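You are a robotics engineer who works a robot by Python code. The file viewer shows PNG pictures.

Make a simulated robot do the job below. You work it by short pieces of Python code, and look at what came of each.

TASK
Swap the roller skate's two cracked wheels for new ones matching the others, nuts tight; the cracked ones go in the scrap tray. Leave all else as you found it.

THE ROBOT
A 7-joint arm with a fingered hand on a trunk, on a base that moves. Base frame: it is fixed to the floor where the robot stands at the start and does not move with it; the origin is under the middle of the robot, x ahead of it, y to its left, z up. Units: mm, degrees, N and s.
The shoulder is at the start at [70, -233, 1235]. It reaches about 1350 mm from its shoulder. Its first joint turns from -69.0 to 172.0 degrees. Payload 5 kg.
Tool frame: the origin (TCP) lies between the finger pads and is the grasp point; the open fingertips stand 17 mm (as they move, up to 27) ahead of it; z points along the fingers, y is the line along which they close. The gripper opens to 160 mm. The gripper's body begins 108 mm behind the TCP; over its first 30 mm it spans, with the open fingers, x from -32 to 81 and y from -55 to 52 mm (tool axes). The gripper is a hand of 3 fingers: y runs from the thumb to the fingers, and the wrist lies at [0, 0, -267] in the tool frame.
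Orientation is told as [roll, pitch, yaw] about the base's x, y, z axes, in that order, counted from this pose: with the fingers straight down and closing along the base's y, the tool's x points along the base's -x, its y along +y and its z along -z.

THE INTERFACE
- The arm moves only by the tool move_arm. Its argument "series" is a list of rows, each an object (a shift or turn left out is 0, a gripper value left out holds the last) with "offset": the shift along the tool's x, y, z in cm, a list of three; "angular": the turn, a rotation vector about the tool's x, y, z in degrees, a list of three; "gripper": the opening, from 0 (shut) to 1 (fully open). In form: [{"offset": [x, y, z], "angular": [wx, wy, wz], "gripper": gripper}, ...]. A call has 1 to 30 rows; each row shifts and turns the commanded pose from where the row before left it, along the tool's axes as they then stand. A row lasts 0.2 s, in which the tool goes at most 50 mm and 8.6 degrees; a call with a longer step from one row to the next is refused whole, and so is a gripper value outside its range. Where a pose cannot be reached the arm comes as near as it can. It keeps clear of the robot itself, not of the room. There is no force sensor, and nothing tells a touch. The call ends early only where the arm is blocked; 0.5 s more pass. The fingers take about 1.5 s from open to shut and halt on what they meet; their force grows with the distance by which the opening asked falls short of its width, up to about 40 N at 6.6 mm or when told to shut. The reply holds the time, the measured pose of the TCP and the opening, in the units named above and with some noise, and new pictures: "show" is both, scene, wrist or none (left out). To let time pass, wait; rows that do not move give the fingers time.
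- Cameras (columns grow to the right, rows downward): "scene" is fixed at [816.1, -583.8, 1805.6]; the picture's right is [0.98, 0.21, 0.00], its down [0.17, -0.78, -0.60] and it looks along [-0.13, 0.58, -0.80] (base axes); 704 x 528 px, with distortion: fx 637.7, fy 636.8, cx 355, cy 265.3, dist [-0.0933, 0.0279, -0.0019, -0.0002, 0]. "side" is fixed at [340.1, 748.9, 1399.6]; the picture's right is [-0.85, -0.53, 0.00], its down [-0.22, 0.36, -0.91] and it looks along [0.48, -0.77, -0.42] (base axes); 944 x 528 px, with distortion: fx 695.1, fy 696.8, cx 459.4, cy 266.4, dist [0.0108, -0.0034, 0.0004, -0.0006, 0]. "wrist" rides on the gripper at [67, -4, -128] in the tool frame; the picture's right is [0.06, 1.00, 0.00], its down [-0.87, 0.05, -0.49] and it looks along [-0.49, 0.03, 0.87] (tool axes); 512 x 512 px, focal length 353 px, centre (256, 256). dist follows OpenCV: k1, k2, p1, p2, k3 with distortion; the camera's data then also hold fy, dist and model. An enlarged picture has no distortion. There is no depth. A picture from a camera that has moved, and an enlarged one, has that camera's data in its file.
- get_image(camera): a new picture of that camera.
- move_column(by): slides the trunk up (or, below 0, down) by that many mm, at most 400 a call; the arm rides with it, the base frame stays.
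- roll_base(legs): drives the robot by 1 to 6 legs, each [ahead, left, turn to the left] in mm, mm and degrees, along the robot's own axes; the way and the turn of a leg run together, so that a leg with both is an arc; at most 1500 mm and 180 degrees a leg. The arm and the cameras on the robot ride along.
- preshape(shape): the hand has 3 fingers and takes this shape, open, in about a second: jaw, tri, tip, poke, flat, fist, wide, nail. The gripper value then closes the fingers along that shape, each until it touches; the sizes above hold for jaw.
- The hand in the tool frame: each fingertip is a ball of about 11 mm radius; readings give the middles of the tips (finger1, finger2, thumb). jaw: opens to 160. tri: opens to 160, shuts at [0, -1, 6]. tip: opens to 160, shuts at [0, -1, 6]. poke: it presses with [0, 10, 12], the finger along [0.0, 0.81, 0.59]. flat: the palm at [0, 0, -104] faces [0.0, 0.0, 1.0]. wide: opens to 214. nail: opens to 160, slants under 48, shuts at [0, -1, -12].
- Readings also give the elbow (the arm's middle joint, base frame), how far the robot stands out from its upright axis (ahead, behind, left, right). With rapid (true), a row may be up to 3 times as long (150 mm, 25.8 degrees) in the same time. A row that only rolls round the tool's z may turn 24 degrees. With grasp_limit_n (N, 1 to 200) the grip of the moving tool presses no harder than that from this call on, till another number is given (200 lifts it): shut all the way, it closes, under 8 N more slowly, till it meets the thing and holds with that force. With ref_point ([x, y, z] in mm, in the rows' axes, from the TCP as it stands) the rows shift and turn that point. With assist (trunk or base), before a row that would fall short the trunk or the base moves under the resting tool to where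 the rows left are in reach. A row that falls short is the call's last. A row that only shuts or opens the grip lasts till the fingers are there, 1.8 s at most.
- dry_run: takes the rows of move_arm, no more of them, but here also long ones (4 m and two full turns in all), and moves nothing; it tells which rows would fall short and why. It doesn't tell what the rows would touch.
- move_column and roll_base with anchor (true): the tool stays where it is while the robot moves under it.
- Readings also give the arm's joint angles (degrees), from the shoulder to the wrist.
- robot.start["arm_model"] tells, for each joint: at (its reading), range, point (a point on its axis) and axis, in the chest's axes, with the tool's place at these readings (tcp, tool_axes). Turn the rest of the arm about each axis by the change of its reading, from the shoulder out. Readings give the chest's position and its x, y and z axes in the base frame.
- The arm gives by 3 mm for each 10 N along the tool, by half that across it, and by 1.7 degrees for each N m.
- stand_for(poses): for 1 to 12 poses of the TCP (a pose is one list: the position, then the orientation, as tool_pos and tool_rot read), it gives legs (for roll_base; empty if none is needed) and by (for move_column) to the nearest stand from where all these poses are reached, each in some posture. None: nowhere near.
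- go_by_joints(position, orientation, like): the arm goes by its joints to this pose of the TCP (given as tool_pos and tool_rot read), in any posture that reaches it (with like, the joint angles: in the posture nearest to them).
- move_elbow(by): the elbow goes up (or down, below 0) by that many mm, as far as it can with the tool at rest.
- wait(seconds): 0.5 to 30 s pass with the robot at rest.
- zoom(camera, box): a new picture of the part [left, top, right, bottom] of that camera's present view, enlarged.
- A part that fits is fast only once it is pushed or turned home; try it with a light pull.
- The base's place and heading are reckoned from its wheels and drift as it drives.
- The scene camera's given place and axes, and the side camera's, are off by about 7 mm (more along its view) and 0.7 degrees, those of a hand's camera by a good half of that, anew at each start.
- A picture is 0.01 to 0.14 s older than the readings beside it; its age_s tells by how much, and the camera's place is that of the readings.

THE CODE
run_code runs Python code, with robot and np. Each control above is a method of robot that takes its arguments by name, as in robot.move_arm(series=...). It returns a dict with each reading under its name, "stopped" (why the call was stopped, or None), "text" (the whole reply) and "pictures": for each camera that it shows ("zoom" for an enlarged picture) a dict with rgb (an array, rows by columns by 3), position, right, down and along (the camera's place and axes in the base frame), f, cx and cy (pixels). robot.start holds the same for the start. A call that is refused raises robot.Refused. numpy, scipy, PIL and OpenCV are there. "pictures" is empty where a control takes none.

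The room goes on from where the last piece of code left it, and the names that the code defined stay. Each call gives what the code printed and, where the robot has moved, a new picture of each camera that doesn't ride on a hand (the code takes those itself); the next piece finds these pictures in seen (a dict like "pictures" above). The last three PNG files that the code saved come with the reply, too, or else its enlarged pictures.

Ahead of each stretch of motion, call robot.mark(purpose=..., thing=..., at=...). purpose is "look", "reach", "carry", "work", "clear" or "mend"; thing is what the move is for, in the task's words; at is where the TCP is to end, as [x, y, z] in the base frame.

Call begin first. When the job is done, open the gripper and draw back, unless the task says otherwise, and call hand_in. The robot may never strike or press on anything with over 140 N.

Request:
begin()

```text
The code runs in /workdir/runs/start0.
time: 0.0
tool_pos: [583.9, -376.6, 1158.2]
tool_rot: [0.2, 0.0, 0.0]
opening: 159.9
shape: jaw
fingertips: [[15.4, 89.6, 7.1], [-15.3, 90.2, 7.5], [-0.5, -92.2, 5.2]]
joint angles: [-15.3, 137.9, 25.0, 123.9, -62.0, 37.6, 61.2]
elbow: [217.2, -598.3, 1636.9]
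trunk travel left (down, up): [-625.0, 315.0]
robot x, y, heading: [1.0, -1.4, -0.0]
stands out: [648.0, 280.0, 280.0, 704.0]
chest position: [3.3, -5.0, 1233.9]
chest axes: [[1.0, 0.0, -0.0028], [0.0, 1.0, 0.0045], [0.0028, -0.0045, 1.0]]
at 0 s; pictures: scene, side
```

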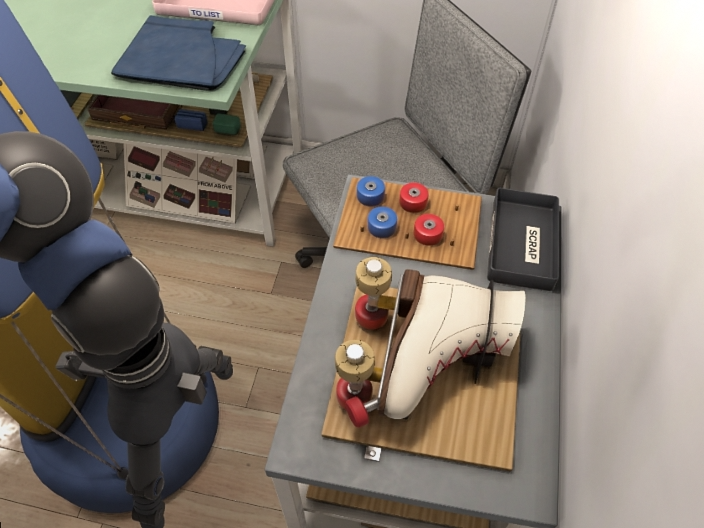

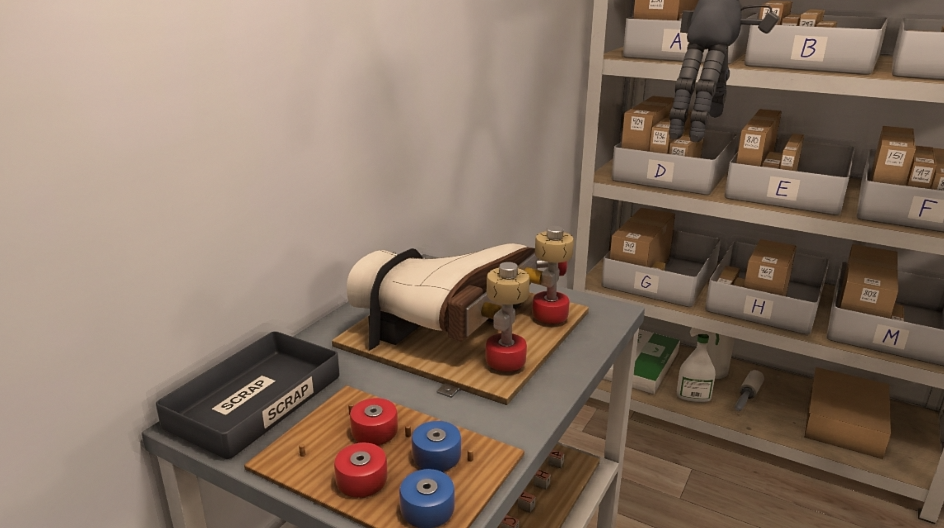

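```python
import numpy as np, cv2
from PIL import Image
print(robot.start.keys())
print(robot.start['arm_model'])
for k,v in robot.start['pictures'].items():
    print(k,{a:b for a,b in v.items() if a!='rgb'})
def sv(p,name):
    Image.fromarray(p['rgb']).save(name)
Z={}
def zoom(cam,box,name):
    r=robot.zoom(camera=cam,box=box)
    p=r['pictures']['zoom']; Z[name]=p; sv(p,name+'.png')
    print(name,p['rgb'].shape,{a:b for a,b in p.items() if a!='rgb'})
    return p
zoom('scene',[310,240,450,440],'z1');zoom('scene',[325,165,495,275],'z2');zoom('side',[460,210,610,390],'z3')
```

```text
dict_keys(['stopped', 'text', 'time', 'tool_pos', 'tool_rot', 'opening', 'shape', 'fingertips', 'joint angles', 'elbow', 'trunk travel left (down, up)', 'robot x, y, heading', 'stands out', 'chest position', 'chest axes', 'pictures', 'arm_model'])
{'at': [-15.33, 137.95, 25.02, 123.95, -62.04, 37.57, 61.17], 'range': [[-66.0, 170.0], [-23.0, 147.0], [-147.0, 147.0], [2.0, 144.0], [-84.0, 84.0], [-115.0, 115.0], [-172.0, 172.0]], 'point': [[66.5, -139.7, 1.4], [66.5, -227.6, 1.8], [99.3, -339.9, 123.0], [211.4, -590.1, 407.3], [525.2, -335.9, 272.3], [576.0, -364.2, 198.1], [576.3, -364.6, 143.1]], 'axis': [[0.0, -1.0, 0.0045], [-0.9652, 0.0012, 0.2617], [0.1943, -0.6665, 0.7197], [-0.2494, 0.676, 0.6934], [0.691, -0.3774, 0.6165], [0.4823, 0.876, -0.0043], [0.0055, -0.0079, -1.0]], 'slides': [False, False, False, False, False, False, False], 'tcp': [577.4, -366.3, -68.6], 'tool_axes': [[-1.0, 0.0001, -0.0055], [0.0002, 1.0, -0.0079], [0.0055, -0.0079, -1.0]]}
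scene {'position': array([ 816.1, -583.8, 1805.6]), 'right': array([0.9767, 0.2145, 0.    ]), 'down': array([ 0.1718, -0.7823, -0.5988]), 'along': array([-0.1284,  0.5849, -0.8009]), 'f': 637.7, 'cx': 355.0, 'cy': 265.3, 'fy': 636.8, 'dist': array([-0.0933,  0.0279, -0.0019, -0.0002,  0.    ]), 'model': 'radial', 'age_s': 0.038}
wrist {'position': array([ 516.2, -380.9, 1287.1]), 'right': array([-0.0625,  0.9981,  0.0013]), 'down': array([0.8689, 0.0537, 0.4919]), 'along': array([ 0.4909,  0.0319, -0.8707]), 'f': 353.2, 'cx': 256.0, 'cy': 256.0, 'age_s': 0.023}
side {'position': array([ 340.1,  748.9, 1399.6]), 'right': array([-0.8504, -0.5262,  0.    ]), 'down': array([-0.2212,  0.3575, -0.9073]), 'along': array([ 0.4774, -0.7716, -0.4204]), 'f': 695.1, 'cx': 459.4, 'cy': 266.4, 'fy': 696.8, 'dist': array([ 0.0108, -0.0034,  0.0004, -0.0006,  0.    ]), 'model': 'radial', 'age_s': 0.026}
z1 (525, 704, 3) {'position': array([ 816.1, -583.8, 1805.6]), 'right': array([0.9767, 0.2145, 0.    ]), 'down': array([ 0.1718, -0.7823, -0.5988]), 'along': array([-0.1284,  0.5849, -0.8009]), 'f': 1655.3, 'cx': 286.2, 'cy': 65.7, 'age_s': 0.038}
z2 (525, 704, 3) {'position': array([ 816.1, -583.8, 1805.6]), 'right': array([0.9767, 0.2145, 0.    ]), 'down': array([ 0.1718, -0.7823, -0.5988]), 'along': array([-0.1284,  0.5849, -0.8009]), 'f': 2626.2, 'cx': 123.7, 'cy': 449.9, 'age_s': 0.038}
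z3 (523, 944, 3) {'position': array([ 340.1,  748.9, 1399.6]), 'right': array([-0.8504, -0.5262,  0.    ]), 'down': array([-0.2212,  0.3575, -0.9073]), 'along': array([ 0.4774, -0.7716, -0.4204]), 'f': 2025.1, 'cx': 251.8, 'cy': 163.8, 'age_s': 0.026}
at 0 s; pictures: z1.png, z2.png, z3.png
```

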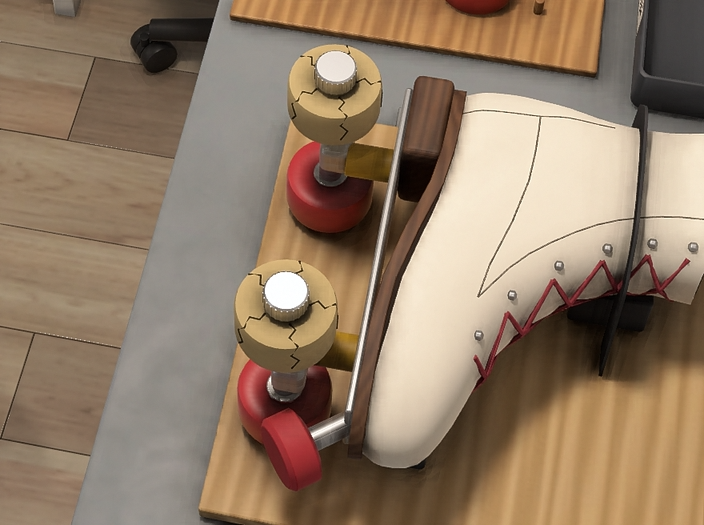

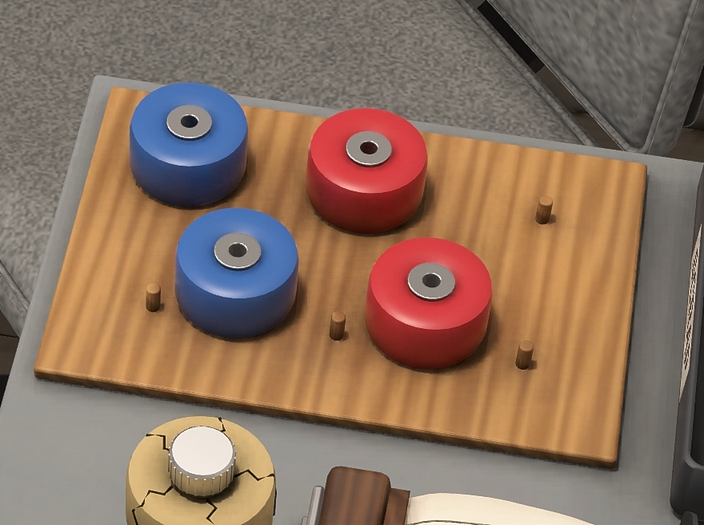

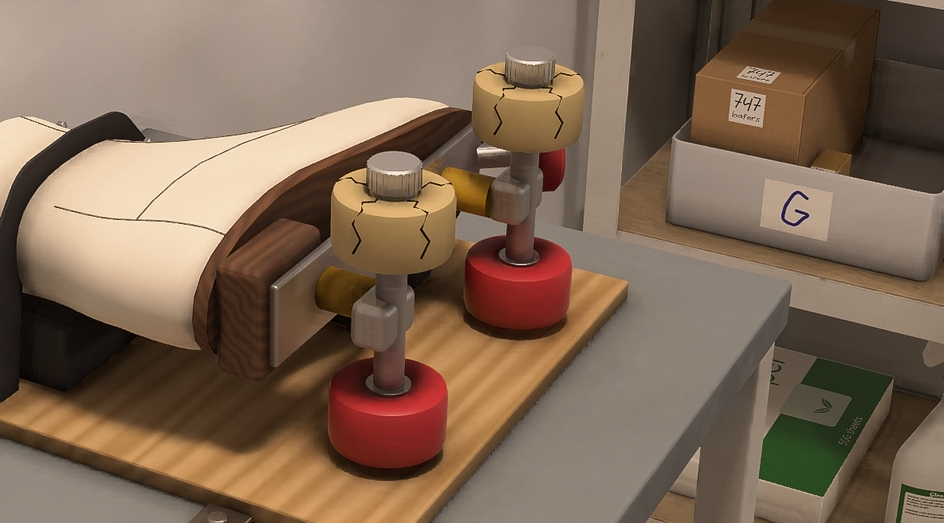

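```python
zoom('scene',[335,245,415,305],'a1');zoom('scene',[316,330,396,390],'a2');zoom('side',[470,215,590,305],'a3')
```

```text
a1 (525, 704, 3) {'position': array([ 816.1, -583.8, 1805.6]), 'right': array([0.9767, 0.2145, 0.    ]), 'down': array([ 0.1718, -0.7823, -0.5988]), 'along': array([-0.1284,  0.5849, -0.8009]), 'f': 5566.2, 'cx': 176.9, 'cy': 177.0, 'age_s': 0.038}
a2 (525, 704, 3) {'position': array([ 816.1, -583.8, 1805.6]), 'right': array([0.9767, 0.2145, 0.    ]), 'down': array([ 0.1718, -0.7823, -0.5988]), 'along': array([-0.1284,  0.5849, -0.8009]), 'f': 5519.8, 'cx': 343.2, 'cy': -562.1, 'age_s': 0.038}
a3 (523, 944, 3) {'position': array([ 340.1,  748.9, 1399.6]), 'right': array([-0.8504, -0.5262,  0.    ]), 'down': array([-0.2212,  0.3575, -0.9073]), 'along': array([ 0.4774, -0.7716, -0.4204]), 'f': 4050.3, 'cx': 60.6, 'cy': 298.6, 'age_s': 0.026}
at 0 s; pictures: a1.png, a2.png, a3.png
```

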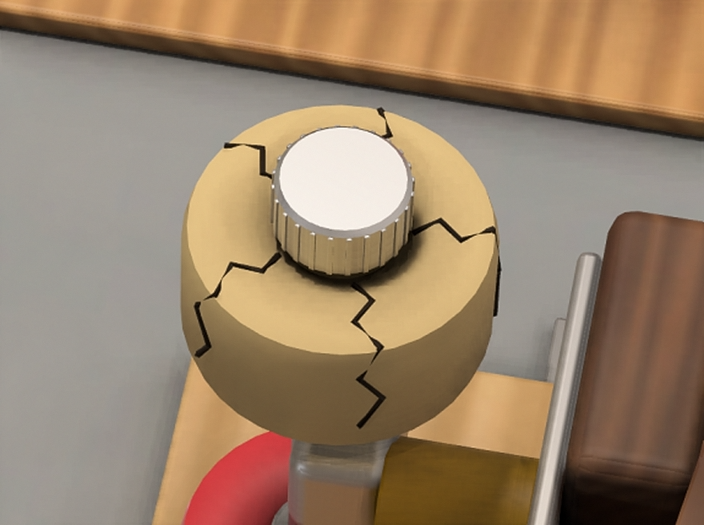

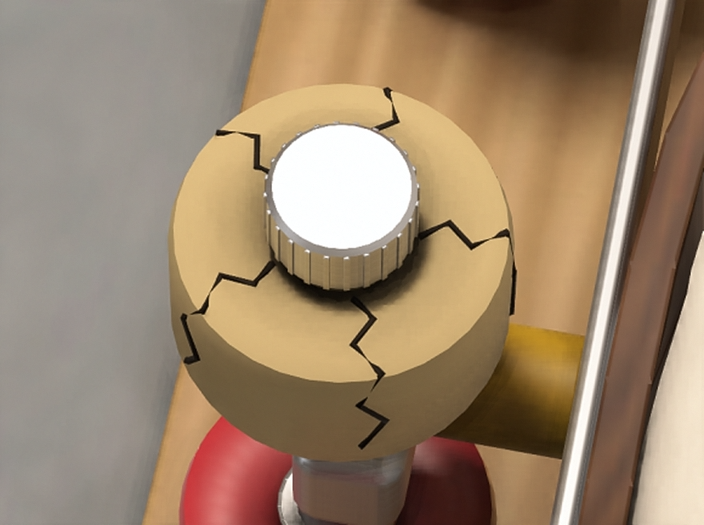

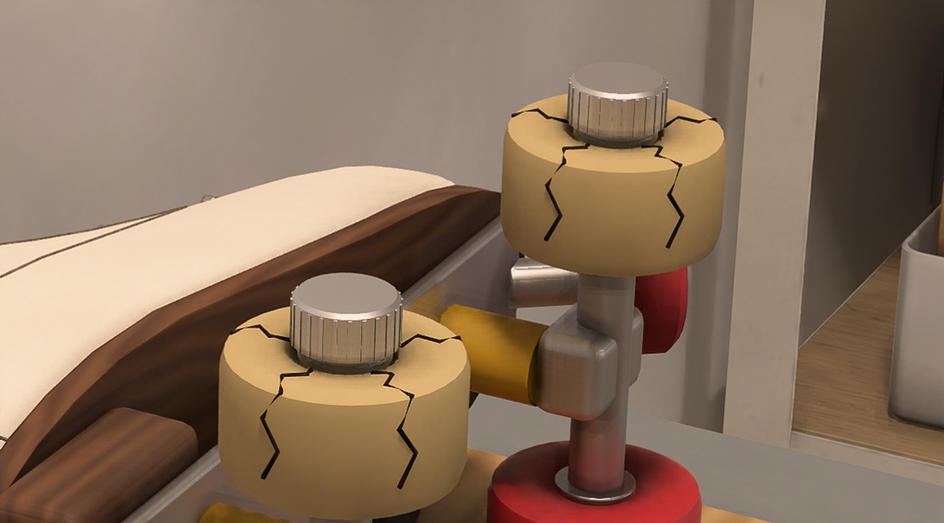

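```python
zoom('side',[320,385,480,528],'a4');zoom('scene',[385,175,465,255],'a5')
r=robot.get_image(camera='wrist'); sv(r['pictures']['wrist'],'w0.png'); w0=r['pictures']['wrist']
```

```text
a4 (523, 944, 3) {'position': array([ 340.1,  748.9, 1399.6]), 'right': array([-0.8504, -0.5262,  0.    ]), 'down': array([-0.2212,  0.3575, -0.9073]), 'along': array([ 0.4774, -0.7716, -0.4204]), 'f': 2554.2, 'cx': 689.7, 'cy': -434.2, 'age_s': 0.026}
a5 (525, 704, 3) {'position': array([ 816.1, -583.8, 1805.6]), 'right': array([0.9767, 0.2145, 0.    ]), 'down': array([ 0.1718, -0.7823, -0.5988]), 'along': array([-0.1284,  0.5849, -0.8009]), 'f': 4157.2, 'cx': -105.9, 'cy': 591.7, 'age_s': 0.038}
at 0 s; pictures: a4.png, a5.png, w0.png
```

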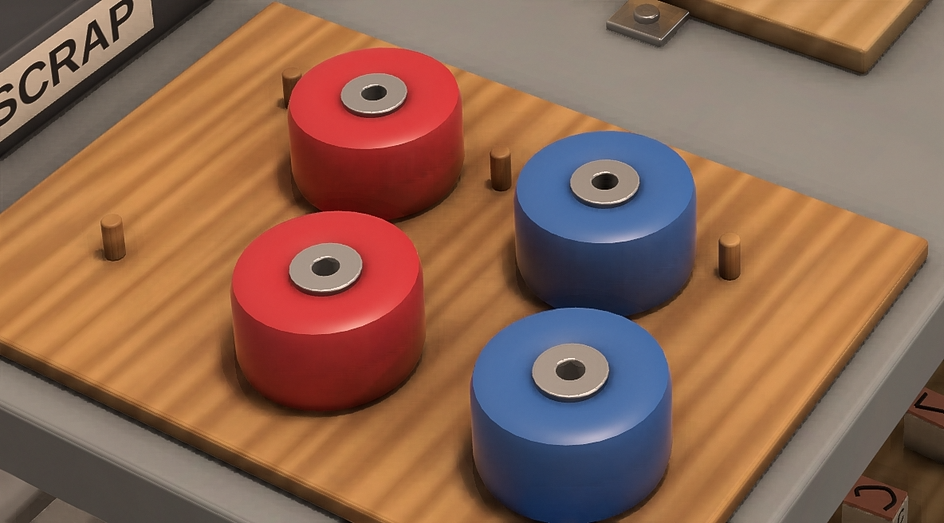

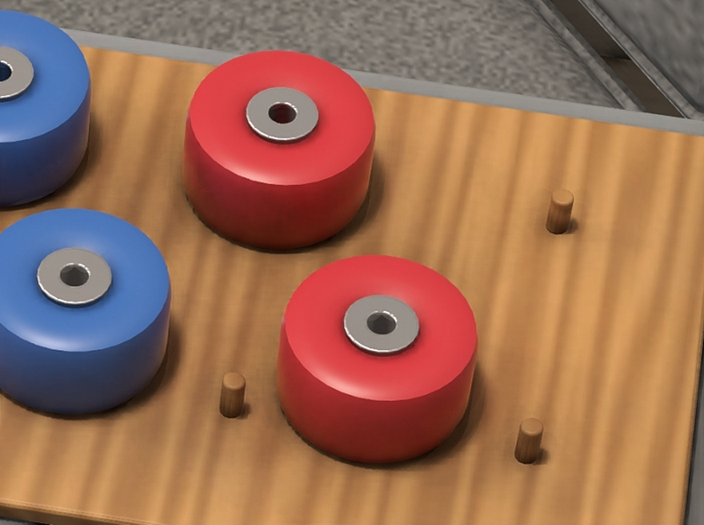

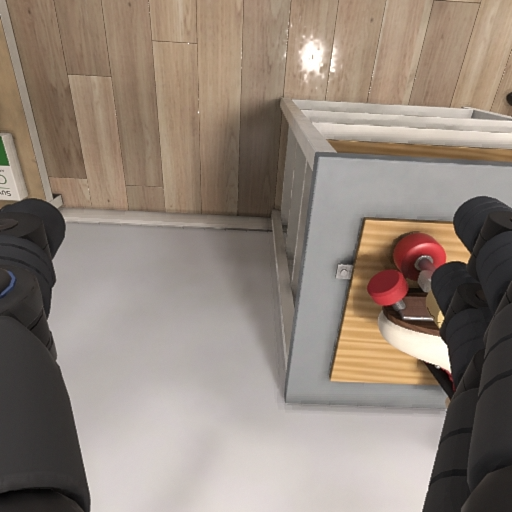

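```python
def ray(p,u,v):
    if 'dist' in p:
        K=np.array([[p['f'],0,p['cx']],[0,p.get('fy',p['f']),p['cy']],[0,0,1]])
        x,y=cv2.undistortPoints(np.array([[[u,v]]],float),K,np.array(p['dist']))[0,0]
    else:
        x=(u-p['cx'])/p['f']; y=(v-p['cy'])/p.get('fy',p['f'])
    d=np.array(p['along'])+x*np.array(p['right'])+y*np.array(p['down'])
    return np.array(p['position'],float),d/np.linalg.norm(d)
def tri(*obs):
    A=np.zeros((3,3));b=np.zeros(3);rs=[ray(*o) for o in obs]
    for o,d in rs:
        M=np.eye(3)-np.outer(d,d);A+=M;b+=M@o
    X=np.linalg.solve(A,b)
    return X,[round(float(np.linalg.norm(np.cross(X-o,d))),1) for o,d in rs]
def onz(p,u,v,z):
    o,d=ray(p,u,v); return o+d*(z-o[2])/d[2]
def proj(p,X):
    q=np.array(X,float)-p['position']
    x=q@p['right']/(q@p['along']);y=q@p['down']/(q@p['along'])
    if 'dist' in p:
        k1,k2,p1,p2,k3=p['dist'];r2=x*x+y*y;s=1+k1*r2+k2*r2*r2+k3*r2**3
        x,y=x*s+2*p1*x*y+p2*(r2+2*x*x),y*s+p1*(r2+2*y*y)+2*p2*x*y
    return np.array([p['cx']+p['f']*x,p['cy']+p.get('fy',p['f'])*y])
np.set_printoptions(precision=1,suppress=True)
S=robot.start['pictures']
print('nut heel',tri((Z['a1'],343,180),(Z['a3'],346,293)))
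print('nut toe',tri((Z['a2'],342,186),(Z['a3'],618,78)))
print('red near',tri((Z['a5'],381,322),(Z['a4'],373,92)))
print('red far',tri((Z['a5'],283,112),(Z['a4'],325,266)))
print('blue near',tri((Z['a5'],74,274),(Z['a4'],605,180)))
print('blue far',tri((Z['z2'],189,121),(Z['a4'],571,369)))
print('peg a top',tri((Z['a5'],233,379),(Z['a4'],500,153)))
print('peg b top',tri((Z['a5'],562,196),(Z['a4'],111,219)))
print('peg c top',tri((Z['a5'],531,425),(Z['a4'],291,74)))
print('peg d top',tri((Z['z2'],153,288),(Z['a4'],730,238)))
print('board corner',tri((Z['z2'],35,371),(Z['a4'],927,241)))
print('board corner',tri((Z['z2'],617,461),(Z['a4'],276,2)))
print('skate board corner',tri((Z['z1'],199,511),(Z['z3'],628,281)))
print('table corner',tri((S['scene'],266,470),(Z['z3'],791,283),(w0,316,153)))
print('tray corner',tri((S['scene'],496,189),(S['side'],228,437)))
print('tray corner',tri((S['scene'],560,196),(S['side'],158,402)))
print('tray corner',tri((S['scene'],561,281),(S['side'],275,332)))
print('tray corner',tri((S['scene'],489,272),(S['side'],338,353)))
```

```text
nut heel (array([ 721.3,    2.5, 1013.1]), [3.7, 3.7])
nut toe (array([ 724.7, -152. , 1012.8]), [3.6, 3.6])
red near (array([789. , 215. , 887.4]), [3.8, 3.8])
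red far (array([747.8, 290.7, 887.8]), [3.6, 3.6])
blue near (array([698.7, 213. , 888. ]), [3.7, 3.7])
blue far (array([660.5, 288.2, 888.2]), [3.7, 3.7])
peg a top (array([749.3, 199.7, 868.9]), [3.7, 3.7])
peg b top (array([834.5, 292.6, 869.2]), [3.7, 3.7])
peg c top (array([836.4, 202. , 868.2]), [3.6, 3.6])
peg d top (array([662.5, 196.7, 869.6]), [3.8, 3.8])
board corner (array([617.2, 148.3, 854.3]), [3.8, 3.8])
board corner (array([884.7, 155.3, 853.4]), [2.9, 2.9])
skate board corner (array([ 687.9, -224.7,  857.8]), [3.7, 3.7])
table corner (array([ 615.9, -296.7,  844.4]), [3.5, 3.4, 3.1])
tray corner (array([904.5, 338.7, 883. ]), [2.7, 2.7])
tray corner (array([1028.6,  341.1,  887.4]), [0.2, 0.2])
tray corner (array([1037.1,  136.1,  881.8]), [0.8, 0.8])
tray corner (array([912.7, 132.4, 882.1]), [6.6, 6.6])
at 0 s; pictures: none, as the robot has not moved
```

```python
zoom('scene',[395,178,455,248],'b1');zoom('side',[330,395,420,500],'b2');zoom('side',[470,285,590,380],'b3')
for P in [[721,2,1015],[725,-152,1015],[789,215,880],[748,291,880],[970,190,885],[965,280,885]]:
    print(P,robot.stand_for(poses=[P+[0,0,0]]))
print(robot.stand_for(poses=[P+[0,0,0] for P in [[721,2,1015],[725,-152,1015],[789,215,880],[748,291,880],[970,190,885],[965,280,885],[965,280,1050]]]))
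```

```text
b1 (525, 704, 3) {'position': array([ 816.1, -583.8, 1805.6]), 'right': array([1. , 0.2, 0. ]), 'down': array([ 0.2, -0.8, -0.6]), 'along': array([-0.1,  0.6, -0.8]), 'f': 4759.6, 'cx': -171.9, 'cy': 654.1, 'age_s': 0.038}
b2 (523, 944, 3) {'position': array([ 340.1,  748.9, 1399.6]), 'right': array([-0.9, -0.5,  0. ]), 'down': array([-0.2,  0.4, -0.9]), 'along': array([ 0.5, -0.8, -0.4]), 'f': 3476.7, 'cx': 893.5, 'cy': -640.8, 'age_s': 0.026}
b3 (523, 944, 3) {'position': array([ 340.1,  748.9, 1399.6]), 'right': array([-0.9, -0.5,  0. ]), 'down': array([-0.2,  0.4, -0.9]), 'along': array([ 0.5, -0.8, -0.4]), 'f': 3835.8, 'cx': 82.3, 'cy': -102.2, 'age_s': 0.026}
[721, 2, 1015] {'stopped': None, 'text': 'legs: []\nby: 0.0', 'legs': [], 'by': 0.0, 'pictures': {}}
[725, -152, 1015] {'stopped': None, 'text': 'legs: []\nby: 0.0', 'legs': [], 'by': 0.0, 'pictures': {}}
[789, 215, 880] {'stopped': None, 'text': 'legs: []\nby: 0.0', 'legs': [], 'by': 0.0, 'pictures': {}}
[748, 291, 880] {'stopped': None, 'text': 'legs: []\nby: 0.0', 'legs': [], 'by': 0.0, 'pictures': {}}
[970, 190, 885] {'stopped': None, 'text': 'legs: [[150.0, 0.0, 0.0]]\nby: 0.0', 'legs': [[150.0, 0.0, 0.0]], 'by': 0.0, 'pictures': {}}
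[965, 280, 885] {'stopped': None, 'text': 'legs: [[150.0, 75.0, 0.0]]\nby: 0.0', 'legs': [[150.0, 75.0, 0.0]], 'by': 0.0, 'pictures': {}}
{'stopped': None, 'text': 'legs: [[150.0, 75.0, 0.0]]\nby: 0.0', 'legs': [[150.0, 75.0, 0.0]], 'by': 0.0, 'pictures': {}}
at 0 s; pictures: scene, side, b1.png, b2.png, b3.png
```

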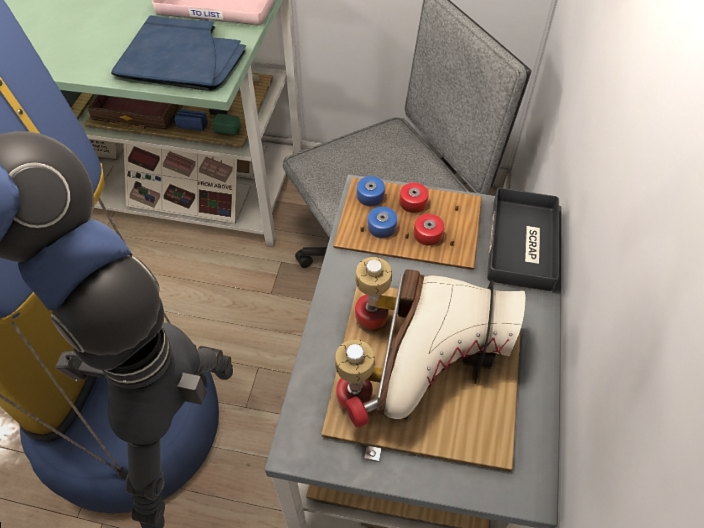

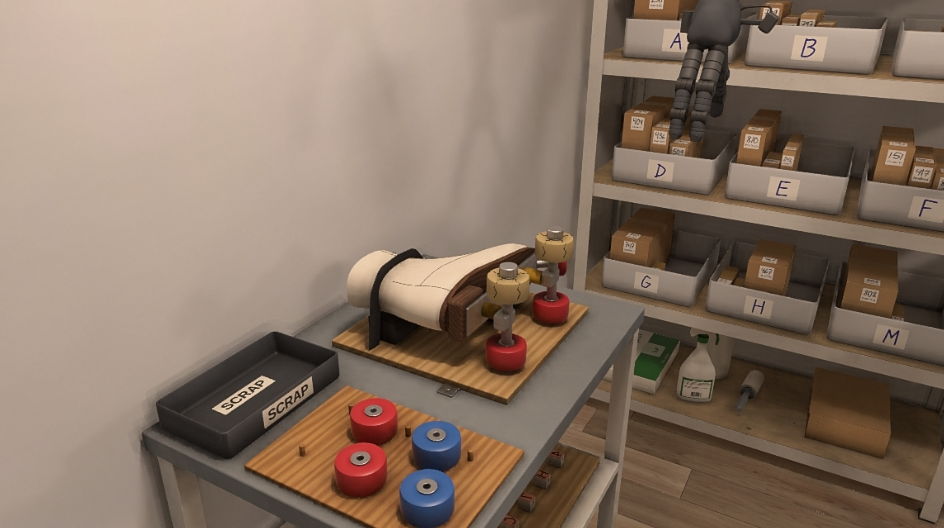

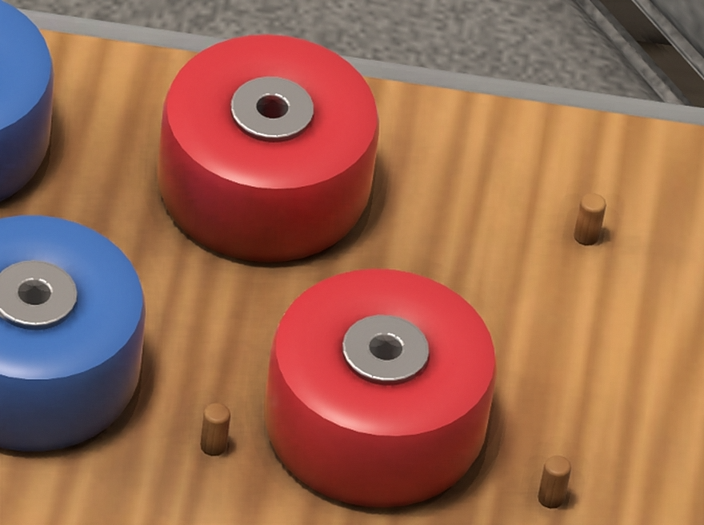

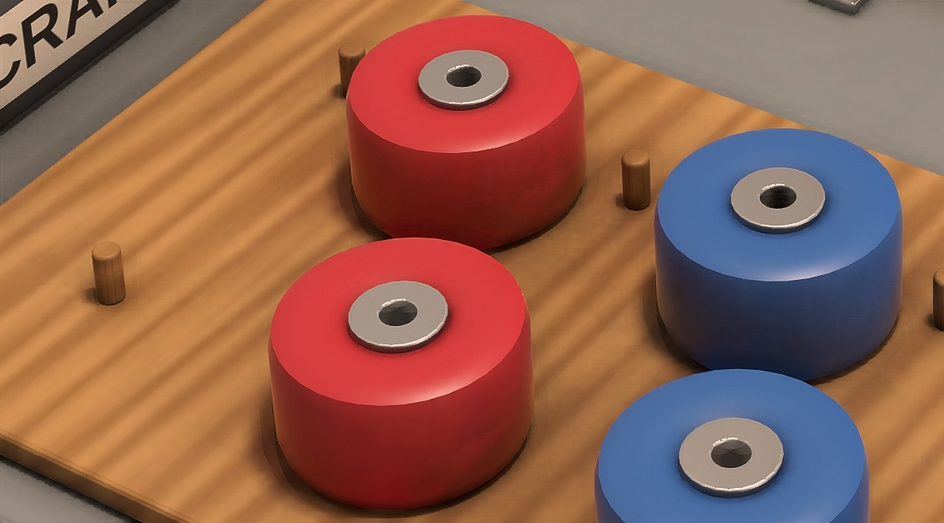

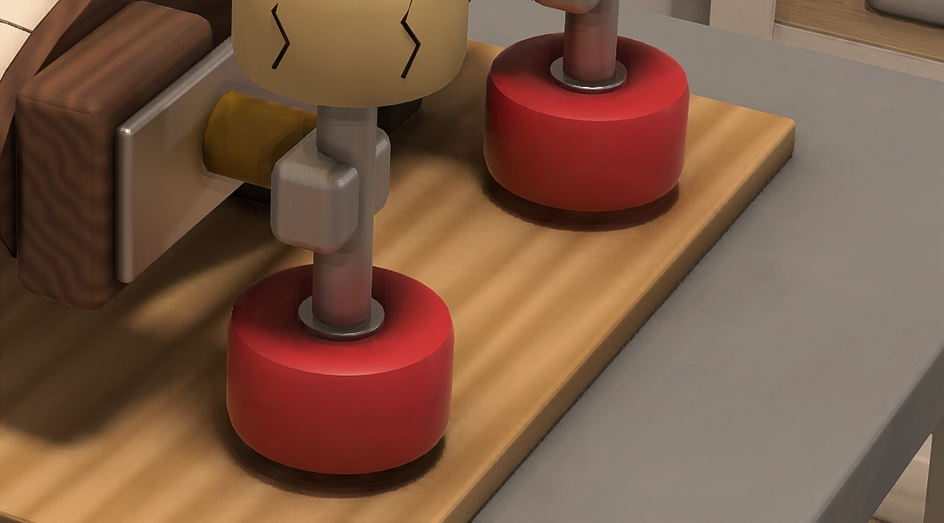

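```python
from scipy.spatial.transform import Rotation as Rot
R0=np.diag([-1.,1,-1])
def Rof(rpy): return Rot.from_euler('xyz',rpy,degrees=True).as_matrix()@R0
def rep(r):
    print('t',r.get('time'),'stopped',r['stopped'],'pos',r.get('tool_pos'),'rot',r.get('tool_rot'),'open',r.get('opening'))
    print('   tips',r.get('fingertips'),'q',r.get('joint angles'))
print('caster',onz(S['scene'],305,260,20), 'table leg', onz(S['scene'],270,243,0))
robot.mark(purpose='reach',thing='nut of the front cracked wheel',at=[725,-152,1016])
r=robot.roll_base(legs=[[150,75,0]])
print(r['text'])
g=robot.get_image(camera='wrist'); print(g['text']); w1=g['pictures']['wrist']; sv(w1,'w1.png')
```

```text
caster [352.9 705.2  20. ] table leg [203.  767.5   0. ]
time: 1.9
tool_pos: [734.4, -304.5, 1158.8]
tool_rot: [0.0, 0.1, 0.1]
opening: 160.0
shape: jaw
fingertips: [[15.3, 89.9, 5.9], [-15.4, 90.7, 6.2], [-0.5, -92.2, 5.2]]
joint angles: [-15.4, 138.0, 25.1, 123.9, -62.0, 37.7, 61.2]
elbow: [368.1, -524.2, 1639.5]
trunk travel left (down, up): [-625.0, 315.0]
robot x, y, heading: [147.0, 69.9, 0.1]
stands out: [650.0, 280.0, 280.0, 703.0]
chest position: [152.4, 67.3, 1234.3]
chest axes: [[1.0, 0.0008, -0.0035], [-0.0008, 1.0, 0.0042], [0.0035, -0.0042, 1.0]]
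taken
at 2 s; pictures: scene, side, w1.png
```

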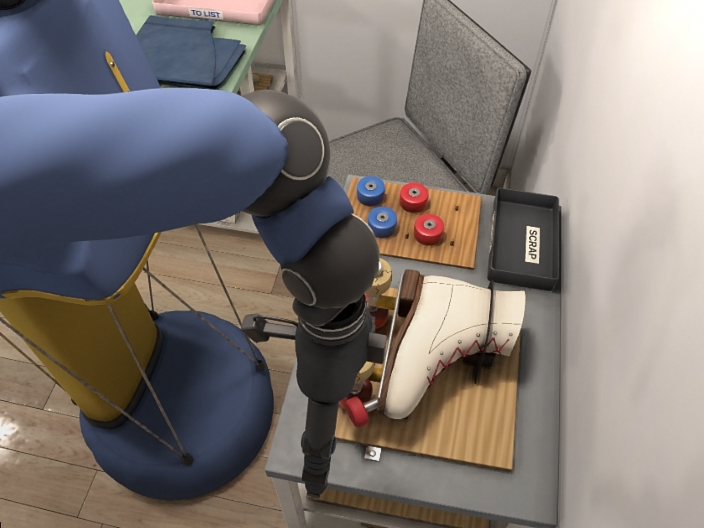

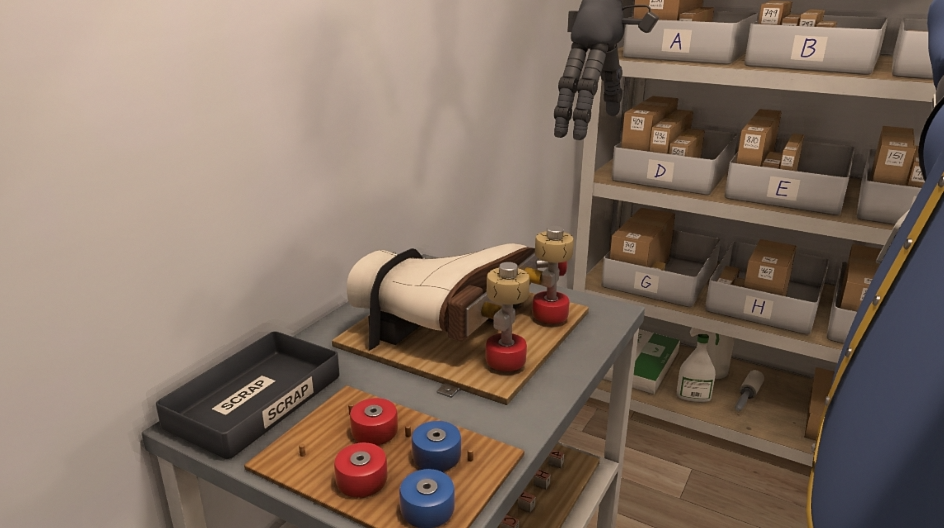

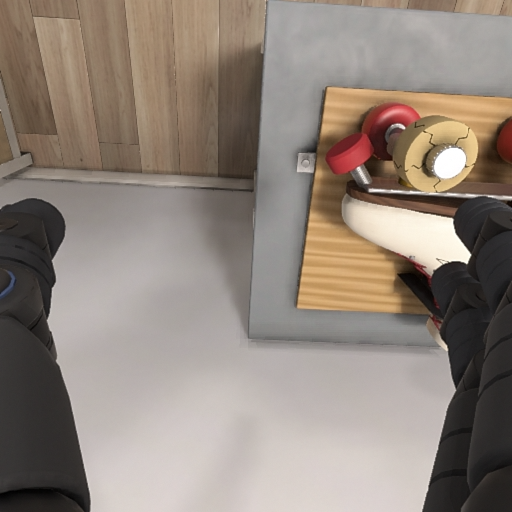

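```python
last=r
p=zoom('wrist',[390,102,510,222],'c1')
zoom('side',[535,70,635,150],'c2')
print(onz(w1,450,162,1013), proj(w1,[724.7,-152,1012.8]))
CMD={'p':np.array(r['tool_pos'],float),'R':Rof(r['tool_rot']),'g':1.0}
def Ryaw(y): return Rof([0,0,y])
def rows_from(poses,start=None):
    p0,Rc=(CMD['p'],CMD['R']) if start is None else start
    rows=[]
    for p1,R1,g in poses:
        d=Rc.T@(np.array(p1)-p0)/10
        w=Rot.from_matrix(Rc.T@R1).as_rotvec(degrees=True)
        row={'offset':[float(x) for x in d],'angular':[float(x) for x in w]}
        if g is not None: row['gripper']=float(g)
        rows.append(row); p0=np.array(p1,float);Rc=R1
    return rows
for y in [-90,-100,-110,-120]:
    rows=rows_from([([725,-152,1080],Ryaw(y),None),([725,-152,1016],Ryaw(y),None)])
    print(y,robot.dry_run(series=rows)['text'])
```

```text
c1 (512, 512, 3) {'position': array([ 666.2, -308. , 1287.2]), 'right': array([-0.1,  1. ,  0. ]), 'down': array([0.9, 0.1, 0.5]), 'along': array([ 0.5,  0. , -0.9]), 'f': 1507.0, 'cx': -571.7, 'cy': 657.1, 'age_s': 0.038}
c2 (523, 944, 3) {'position': array([ 340. ,  748.9, 1399.6]), 'right': array([-0.9, -0.5,  0. ]), 'down': array([-0.2,  0.4, -0.9]), 'along': array([ 0.5, -0.8, -0.4]), 'f': 4560.2, 'cx': -352.0, 'cy': 1284.5, 'age_s': 0.04}
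[ 727.2 -152.9 1013. ] [452.1 158.8]
-90 every row is in reach
fingertips at the last pose, as now bent (base frame): [[813.0, -135.0, 1012.0], [813.0, -165.0, 1012.0], [631.0, -150.0, 1012.0]]
-100 would fall short: row 1, 2 (row 1: joint 7 at its end (1 is at the shoulder); short by 12.0 mm and 7.0 degrees; the last pose is in reach with the trunk moved by -250.0 mm; with assist the robot looks for a place from which the rows are in reach)
fingertips at the last pose, as now bent (base frame): [[814.0, -151.0, 1012.0], [809.0, -180.0, 1012.0], [632.0, -134.0, 1012.0]]
-110 would fall short: row 1, 2 (row 1: joint 7 at its end (1 is at the shoulder); short by 23.0 mm and 15.0 degrees; another posture of the arm reaches the last pose; with assist the robot looks for a place from which the rows are in reach)
fingertips at the last pose, as now bent (base frame): [[812.0, -166.0, 1012.0], [802.0, -195.0, 1012.0], [636.0, -118.0, 1012.0]]
-120 would fall short: row 1, 2 (row 1: joint 7 at its end (1 is at the shoulder); short by 35.0 mm and 24.0 degrees; another posture of the arm reaches the last pose; with assist the robot looks for a place from which the rows are in reach)
fingertips at the last pose, as now bent (base frame): [[808.0, -182.0, 1012.0], [793.0, -208.0, 1012.0], [643.0, -104.0, 1012.0]]
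at 2 s; pictures: scene, side, c1.png, c2.png
```

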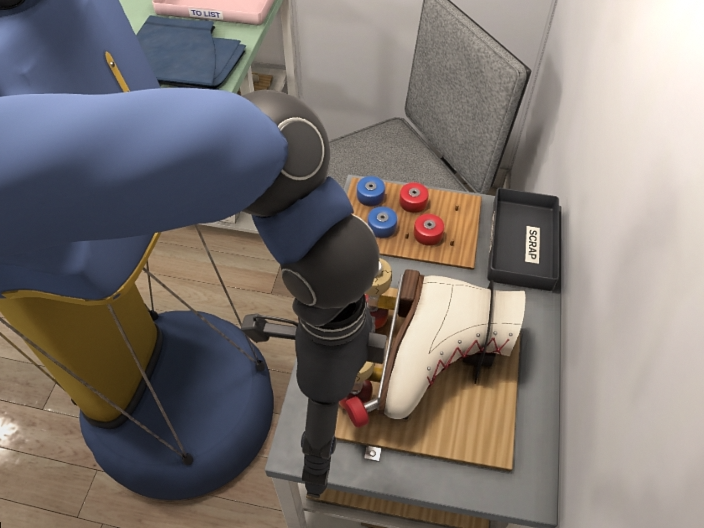

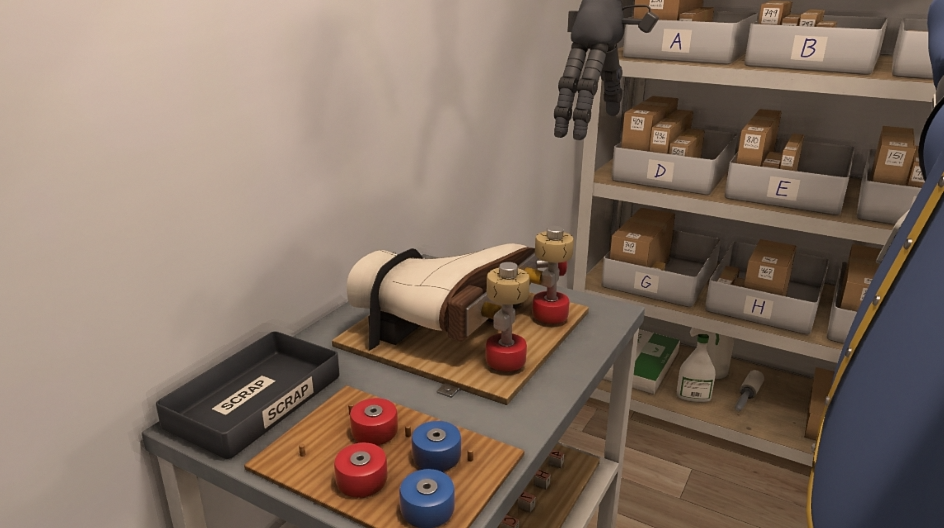

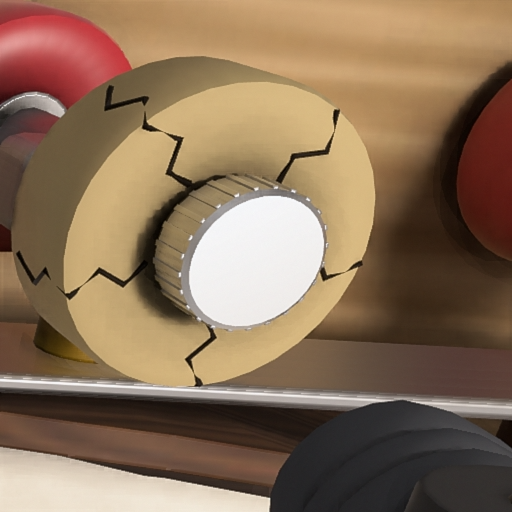

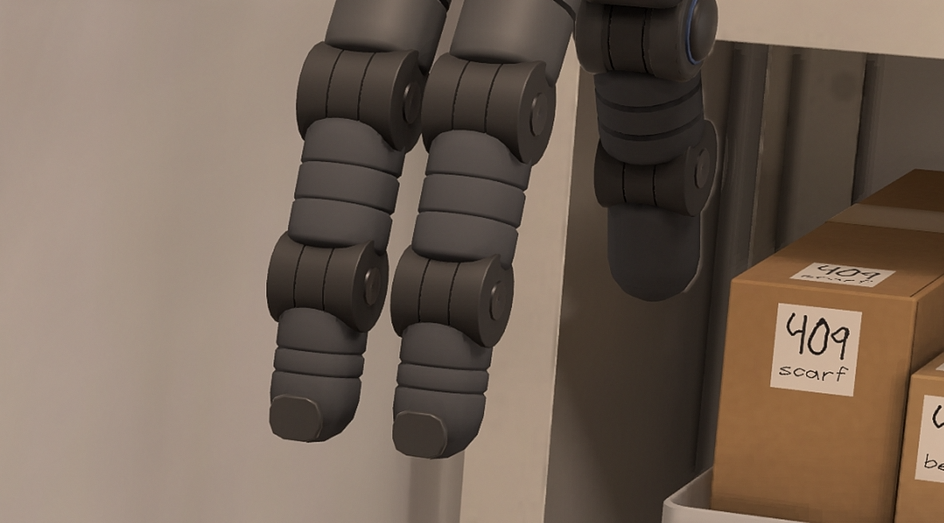

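```python
LOG=[]
def yaw_of(R): 
    return Rot.from_matrix(R@R0.T).as_euler('xyz',degrees=True)[2]
CMD['yaw']=yaw_of(CMD['R'])
def ease(n,a=0.25):
    # trapezoid profile, n steps
    t=(np.arange(n)+0.5)/n
    v=np.minimum(1,np.minimum(t,1-t)/a) if a>0 else np.ones(n)
    v=np.maximum(v,0.25)
    return np.cumsum(v)/v.sum()
def send(poses,yaw_end=None,show='none',**kw):
    global last
    out=None
    for i in range(0,len(poses),30):
        ch=poses[i:i+30]
        rows=rows_from(ch)
        out=robot.move_arm(series=rows,show=show if i+30>=len(poses) else 'none',**kw)
        CMD['p']=np.array(ch[-1][0],float);CMD['R']=ch[-1][1]
        for c in ch:
            if c[2] is not None: CMD['g']=c[2]
        last=out; LOG.append({k:v for k,v in out.items() if k!='pictures'})
        if out['stopped']: 
            print('STOPPED',out['text']); break
    if yaw_end is not None: CMD['yaw']=yaw_end
    rep(out); print('   cmd',CMD['p'],CMD['yaw'],'err',np.array(out['tool_pos'])-CMD['p'])
    return out
def line(p1,yaw=None,g=None,step=40,dyaw=8.4,a=0.25,start=None,nmin=1):
    p0,y0,g0=(CMD['p'],CMD['yaw'],CMD['g']) if start is None else start
    p0=np.array(p0,float);p1=np.array(p1,float); y1=y0 if yaw is None else yaw
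    n=nmin
    while True:
        s=ease(n,a); ds=np.diff(np.r_[0,s]).max()
        if ds*np.linalg.norm(p1-p0)<=step and ds*abs(y1-y0)<=dyaw: break
        n+=1
    return [(p0+(p1-p0)*k,Ryaw(y0+(y1-y0)*k),None if g is None else g0+(g-g0)*k) for k in s]
robot.mark(purpose='reach',thing='nut of the front cracked wheel',at=[726,-152,1017])
r=send(line([726,-152,1070],yaw=-85,g=0.35,step=30,a=0.15),yaw_end=-85,show='wrist')
w2=r['pictures']['wrist']; sv(w2,'w2.png')
zoom('side',[495,140,615,275],'c3')
```

```text
t 5.5 stopped None pos [722.4, -150.5, 1071.7] rot [0.0, -0.1, -85.1] open 55.2
   tips [[15.5, 38.2, 5.6], [-15.1, 37.9, 5.8], [0.5, -38.8, 4.5]] q [-38.6, 139.1, 51.6, 130.7, -65.4, 26.9, 167.8]
   cmd [ 726. -152. 1070.] -85 err [-3.6  1.5  1.7]
c3 (523, 944, 3) {'position': array([ 340. ,  748.9, 1399.6]), 'right': array([-0.9, -0.5,  0. ]), 'down': array([-0.2,  0.4, -0.9]), 'along': array([ 0.5, -0.8, -0.4]), 'f': 2699.3, 'cx': 100.6, 'cy': 489.7, 'age_s': 0.037}
at 5 s; pictures: scene, side, w2.png, c3.png
```

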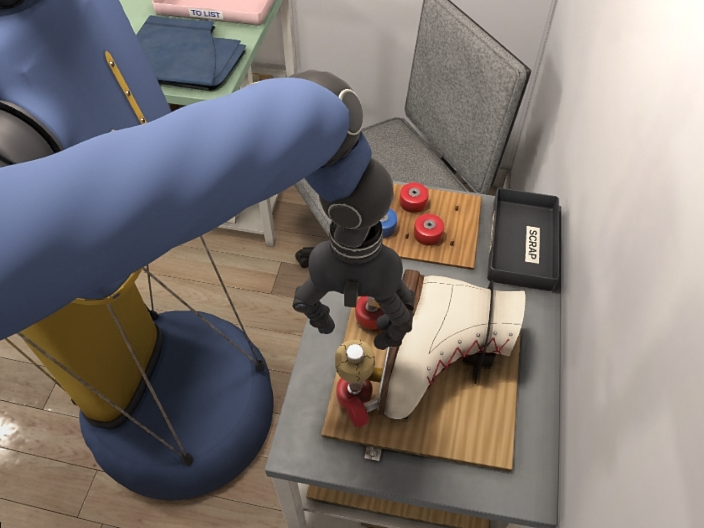

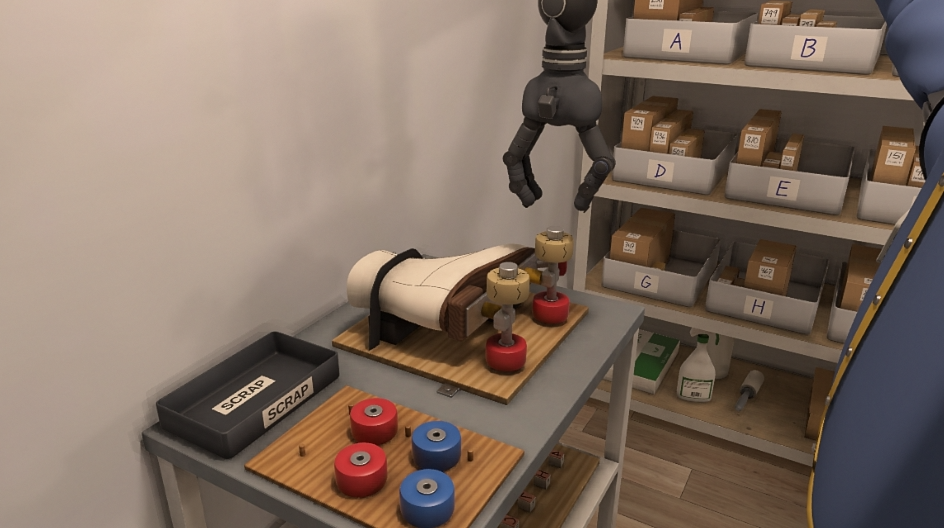

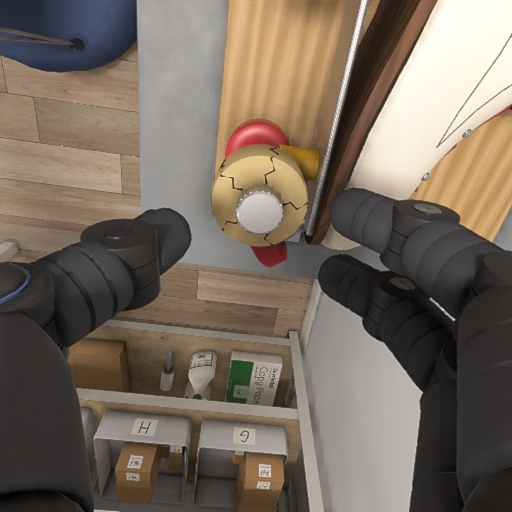

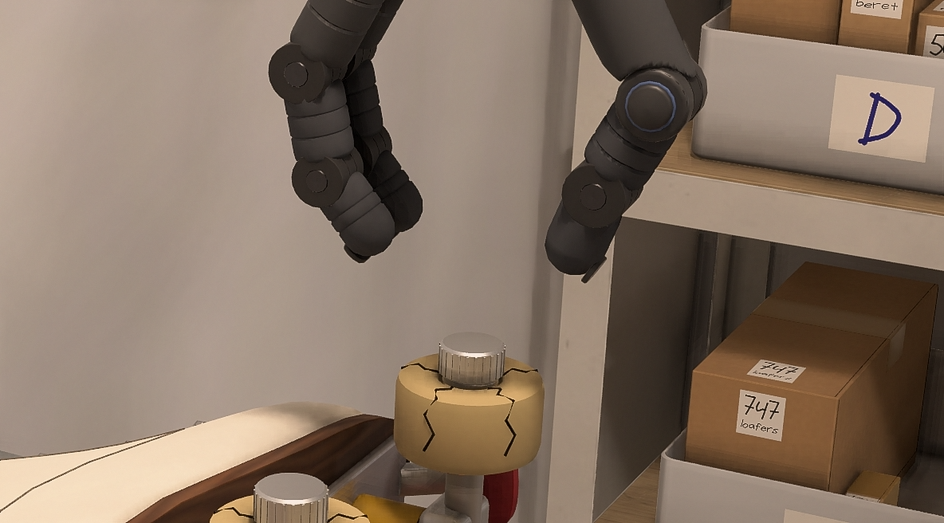

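```python
r2=last
zoom('wrist',[200,140,320,260],'d1');zoom('side',[505,170,605,258],'d2');zoom('scene',[305,305,415,385],'d3')
def tips_world(r):
    R=Rof(r['tool_rot']);return np.array(r['tool_pos'])+np.array(r['fingertips'])@R.T
T=tips_world(r2);print(T)
for n in ['d2','d3']: print(n,[proj(Z[n],t) for t in T])
print('w2',[proj(w2,t) for t in T])
```

```text
d1 (512, 512, 3) {'position': array([ 713.7,  -83.1, 1200.3]), 'right': array([1. , 0.1, 0. ]), 'down': array([ 0.1, -0.9,  0.5]), 'along': array([ 0.1, -0.5, -0.9]), 'f': 1507.0, 'cx': 238.9, 'cy': 494.9, 'age_s': 0.034}
d2 (523, 944, 3) {'position': array([ 340. ,  748.9, 1399.6]), 'right': array([-0.9, -0.5,  0. ]), 'down': array([-0.2,  0.4, -0.9]), 'along': array([ 0.5, -0.8, -0.4]), 'f': 4141.4, 'cx': -97.7, 'cy': 572.9, 'age_s': 0.037}
d3 (525, 704, 3) {'position': array([ 816.1, -583.8, 1805.6]), 'right': array([1. , 0.2, 0. ]), 'down': array([ 0.2, -0.8, -0.6]), 'along': array([-0.1,  0.6, -0.8]), 'f': 4063.5, 'cx': 319.7, 'cy': -248.3, 'age_s': 0.049}
[[ 759.1 -131.8 1066.1]
 [ 761.5 -162.3 1065.9]
 [ 683.7 -153.3 1067.2]]
d2 [array([336.8, 146.7]), array([382.3, 112. ]), array([658. , 171.2])]
d3 [array([514. , 125.4]), array([497.6, 250.3]), array([145. , 142.1])]
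w2 [array([348.5, 210.5]), array([334.9, 273.7]), array([160.2, 234.5])]
at 5 s; pictures: d1.png, d2.png, d3.png
```

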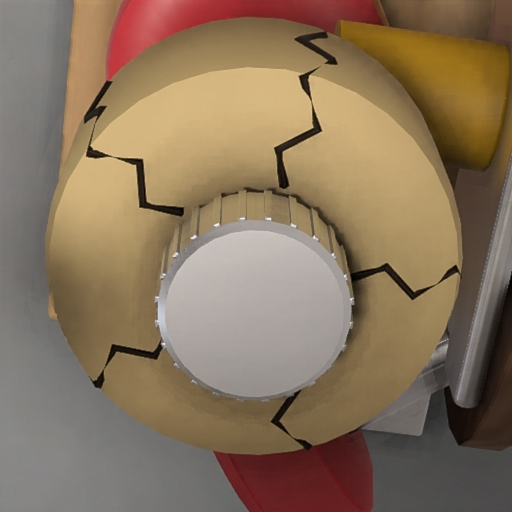

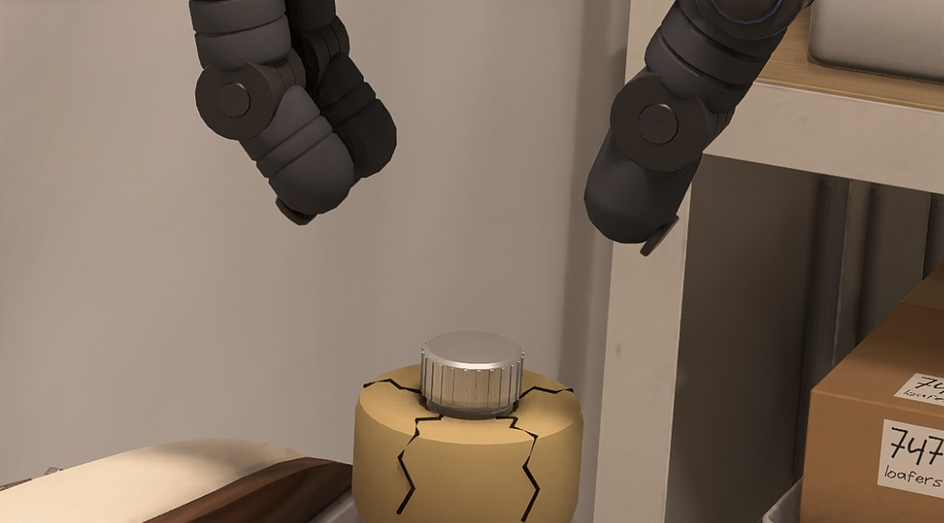

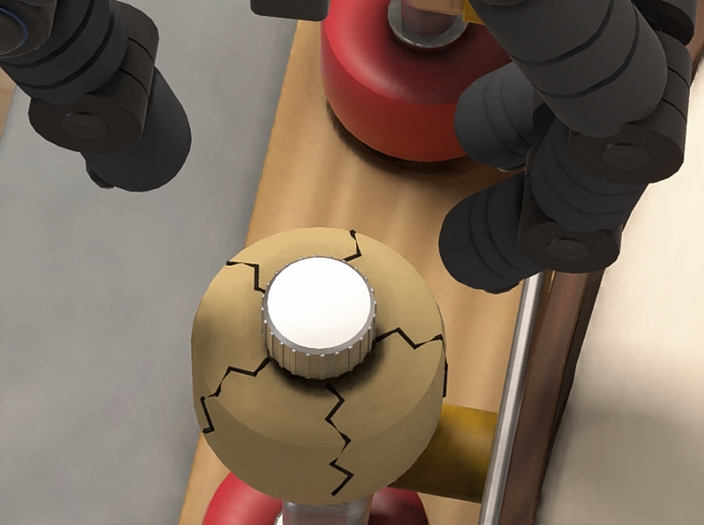

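```python
from scipy.optimize import least_squares
from scipy.ndimage import map_coordinates, gaussian_filter
def edge_fit_circle(p,c,r,a0,a1,w=7):
    im=gaussian_filter(p['rgb'].astype(float),(1,1,0))
    pts=[]
    for a in np.radians(np.linspace(a0,a1,40)):
        rr=np.arange(r-w,r+w,0.25)
        x=c[0]+rr*np.cos(a);y=c[1]+rr*np.sin(a)
        v=np.stack([map_coordinates(im[...,k],[y,x],order=1) for k in range(3)],1)
        gr=np.linalg.norm(np.gradient(v,axis=0),axis=1);i=gr.argmax();pts.append((x[i],y[i]))
    pts=np.array(pts)
    s=least_squares(lambda q:np.hypot(*(pts-q[:2]).T)-q[2],[c[0],c[1],r],loss='soft_l1',f_scale=0.5)
    return s.x,np.std(s.fun)
print(edge_fit_circle(Z['d2'],(311,172),43,-20,100))
print(edge_fit_circle(Z['d2'],(355,137),42,-30,80))
print(edge_fit_circle(Z['d2'],(629,198),45,75,205))
print(edge_fit_circle(Z['d3'],(139,139),52,-25,105))
print(edge_fit_circle(Z['d3'],(488,243),49,100,215))
print(edge_fit_circle(Z['d3'],(504,117),49,100,215))
print(edge_fit_circle(w2,(163,235),27,-110,30,5))
print(edge_fit_circle(w2,(354,212),24,110,290,5))
print(edge_fit_circle(w2,(339,274),20,110,290,5))
print(edge_fit_circle(w1,(34,230),30,-110,30,5))
print(edge_fit_circle(w1,(480,223),26,130,290,5))
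print(edge_fit_circle(w1,(454,283),21,130,290,5))
T1=tips_world(LOG[0] if False else {'tool_pos':[734.4,-304.5,1158.8],'tool_rot':[0,0.1,0.1],'fingertips':[[15.3, 89.9, 5.9], [-15.4, 90.7, 6.2], [-0.5, -92.2, 5.2]]})
print([proj(w1,t) for t in T1])
```

```text
(array([309.3, 171.6,  44. ]), np.float64(2.056072344219777))
(array([355.2, 137. ,  41.2]), np.float64(0.26307187102425905))
(array([631.4, 196.2,  47.5]), np.float64(0.3219655049852051))
(array([136.3, 137.3,  54.2]), np.float64(0.305103186388979))
(array([484.7, 242.5,  46.8]), np.float64(0.4059897744839286))
(array([499.5, 120.5,  46.4]), np.float64(0.4513081081011202))
(array([162.2, 236. ,  28.6]), np.float64(0.3155708952547521))
(array([354.6, 213.1,  25.7]), np.float64(1.5991795967913904))
(array([341.1, 276.4,  23.4]), np.float64(1.2702609569282115))
(array([ 33.1, 229.2,  31.4]), np.float64(0.43097653145650855))
(array([479.2, 221.8,  26.2]), np.float64(0.8560330712147214))
(array([454. , 284.9,  24.3]), np.float64(0.6771362199605999))
[array([473. , 220.1]), array([449.9, 281.7]), array([ 32.6, 231.2])]
at 5 s; pictures: none, as the robot has not moved
```

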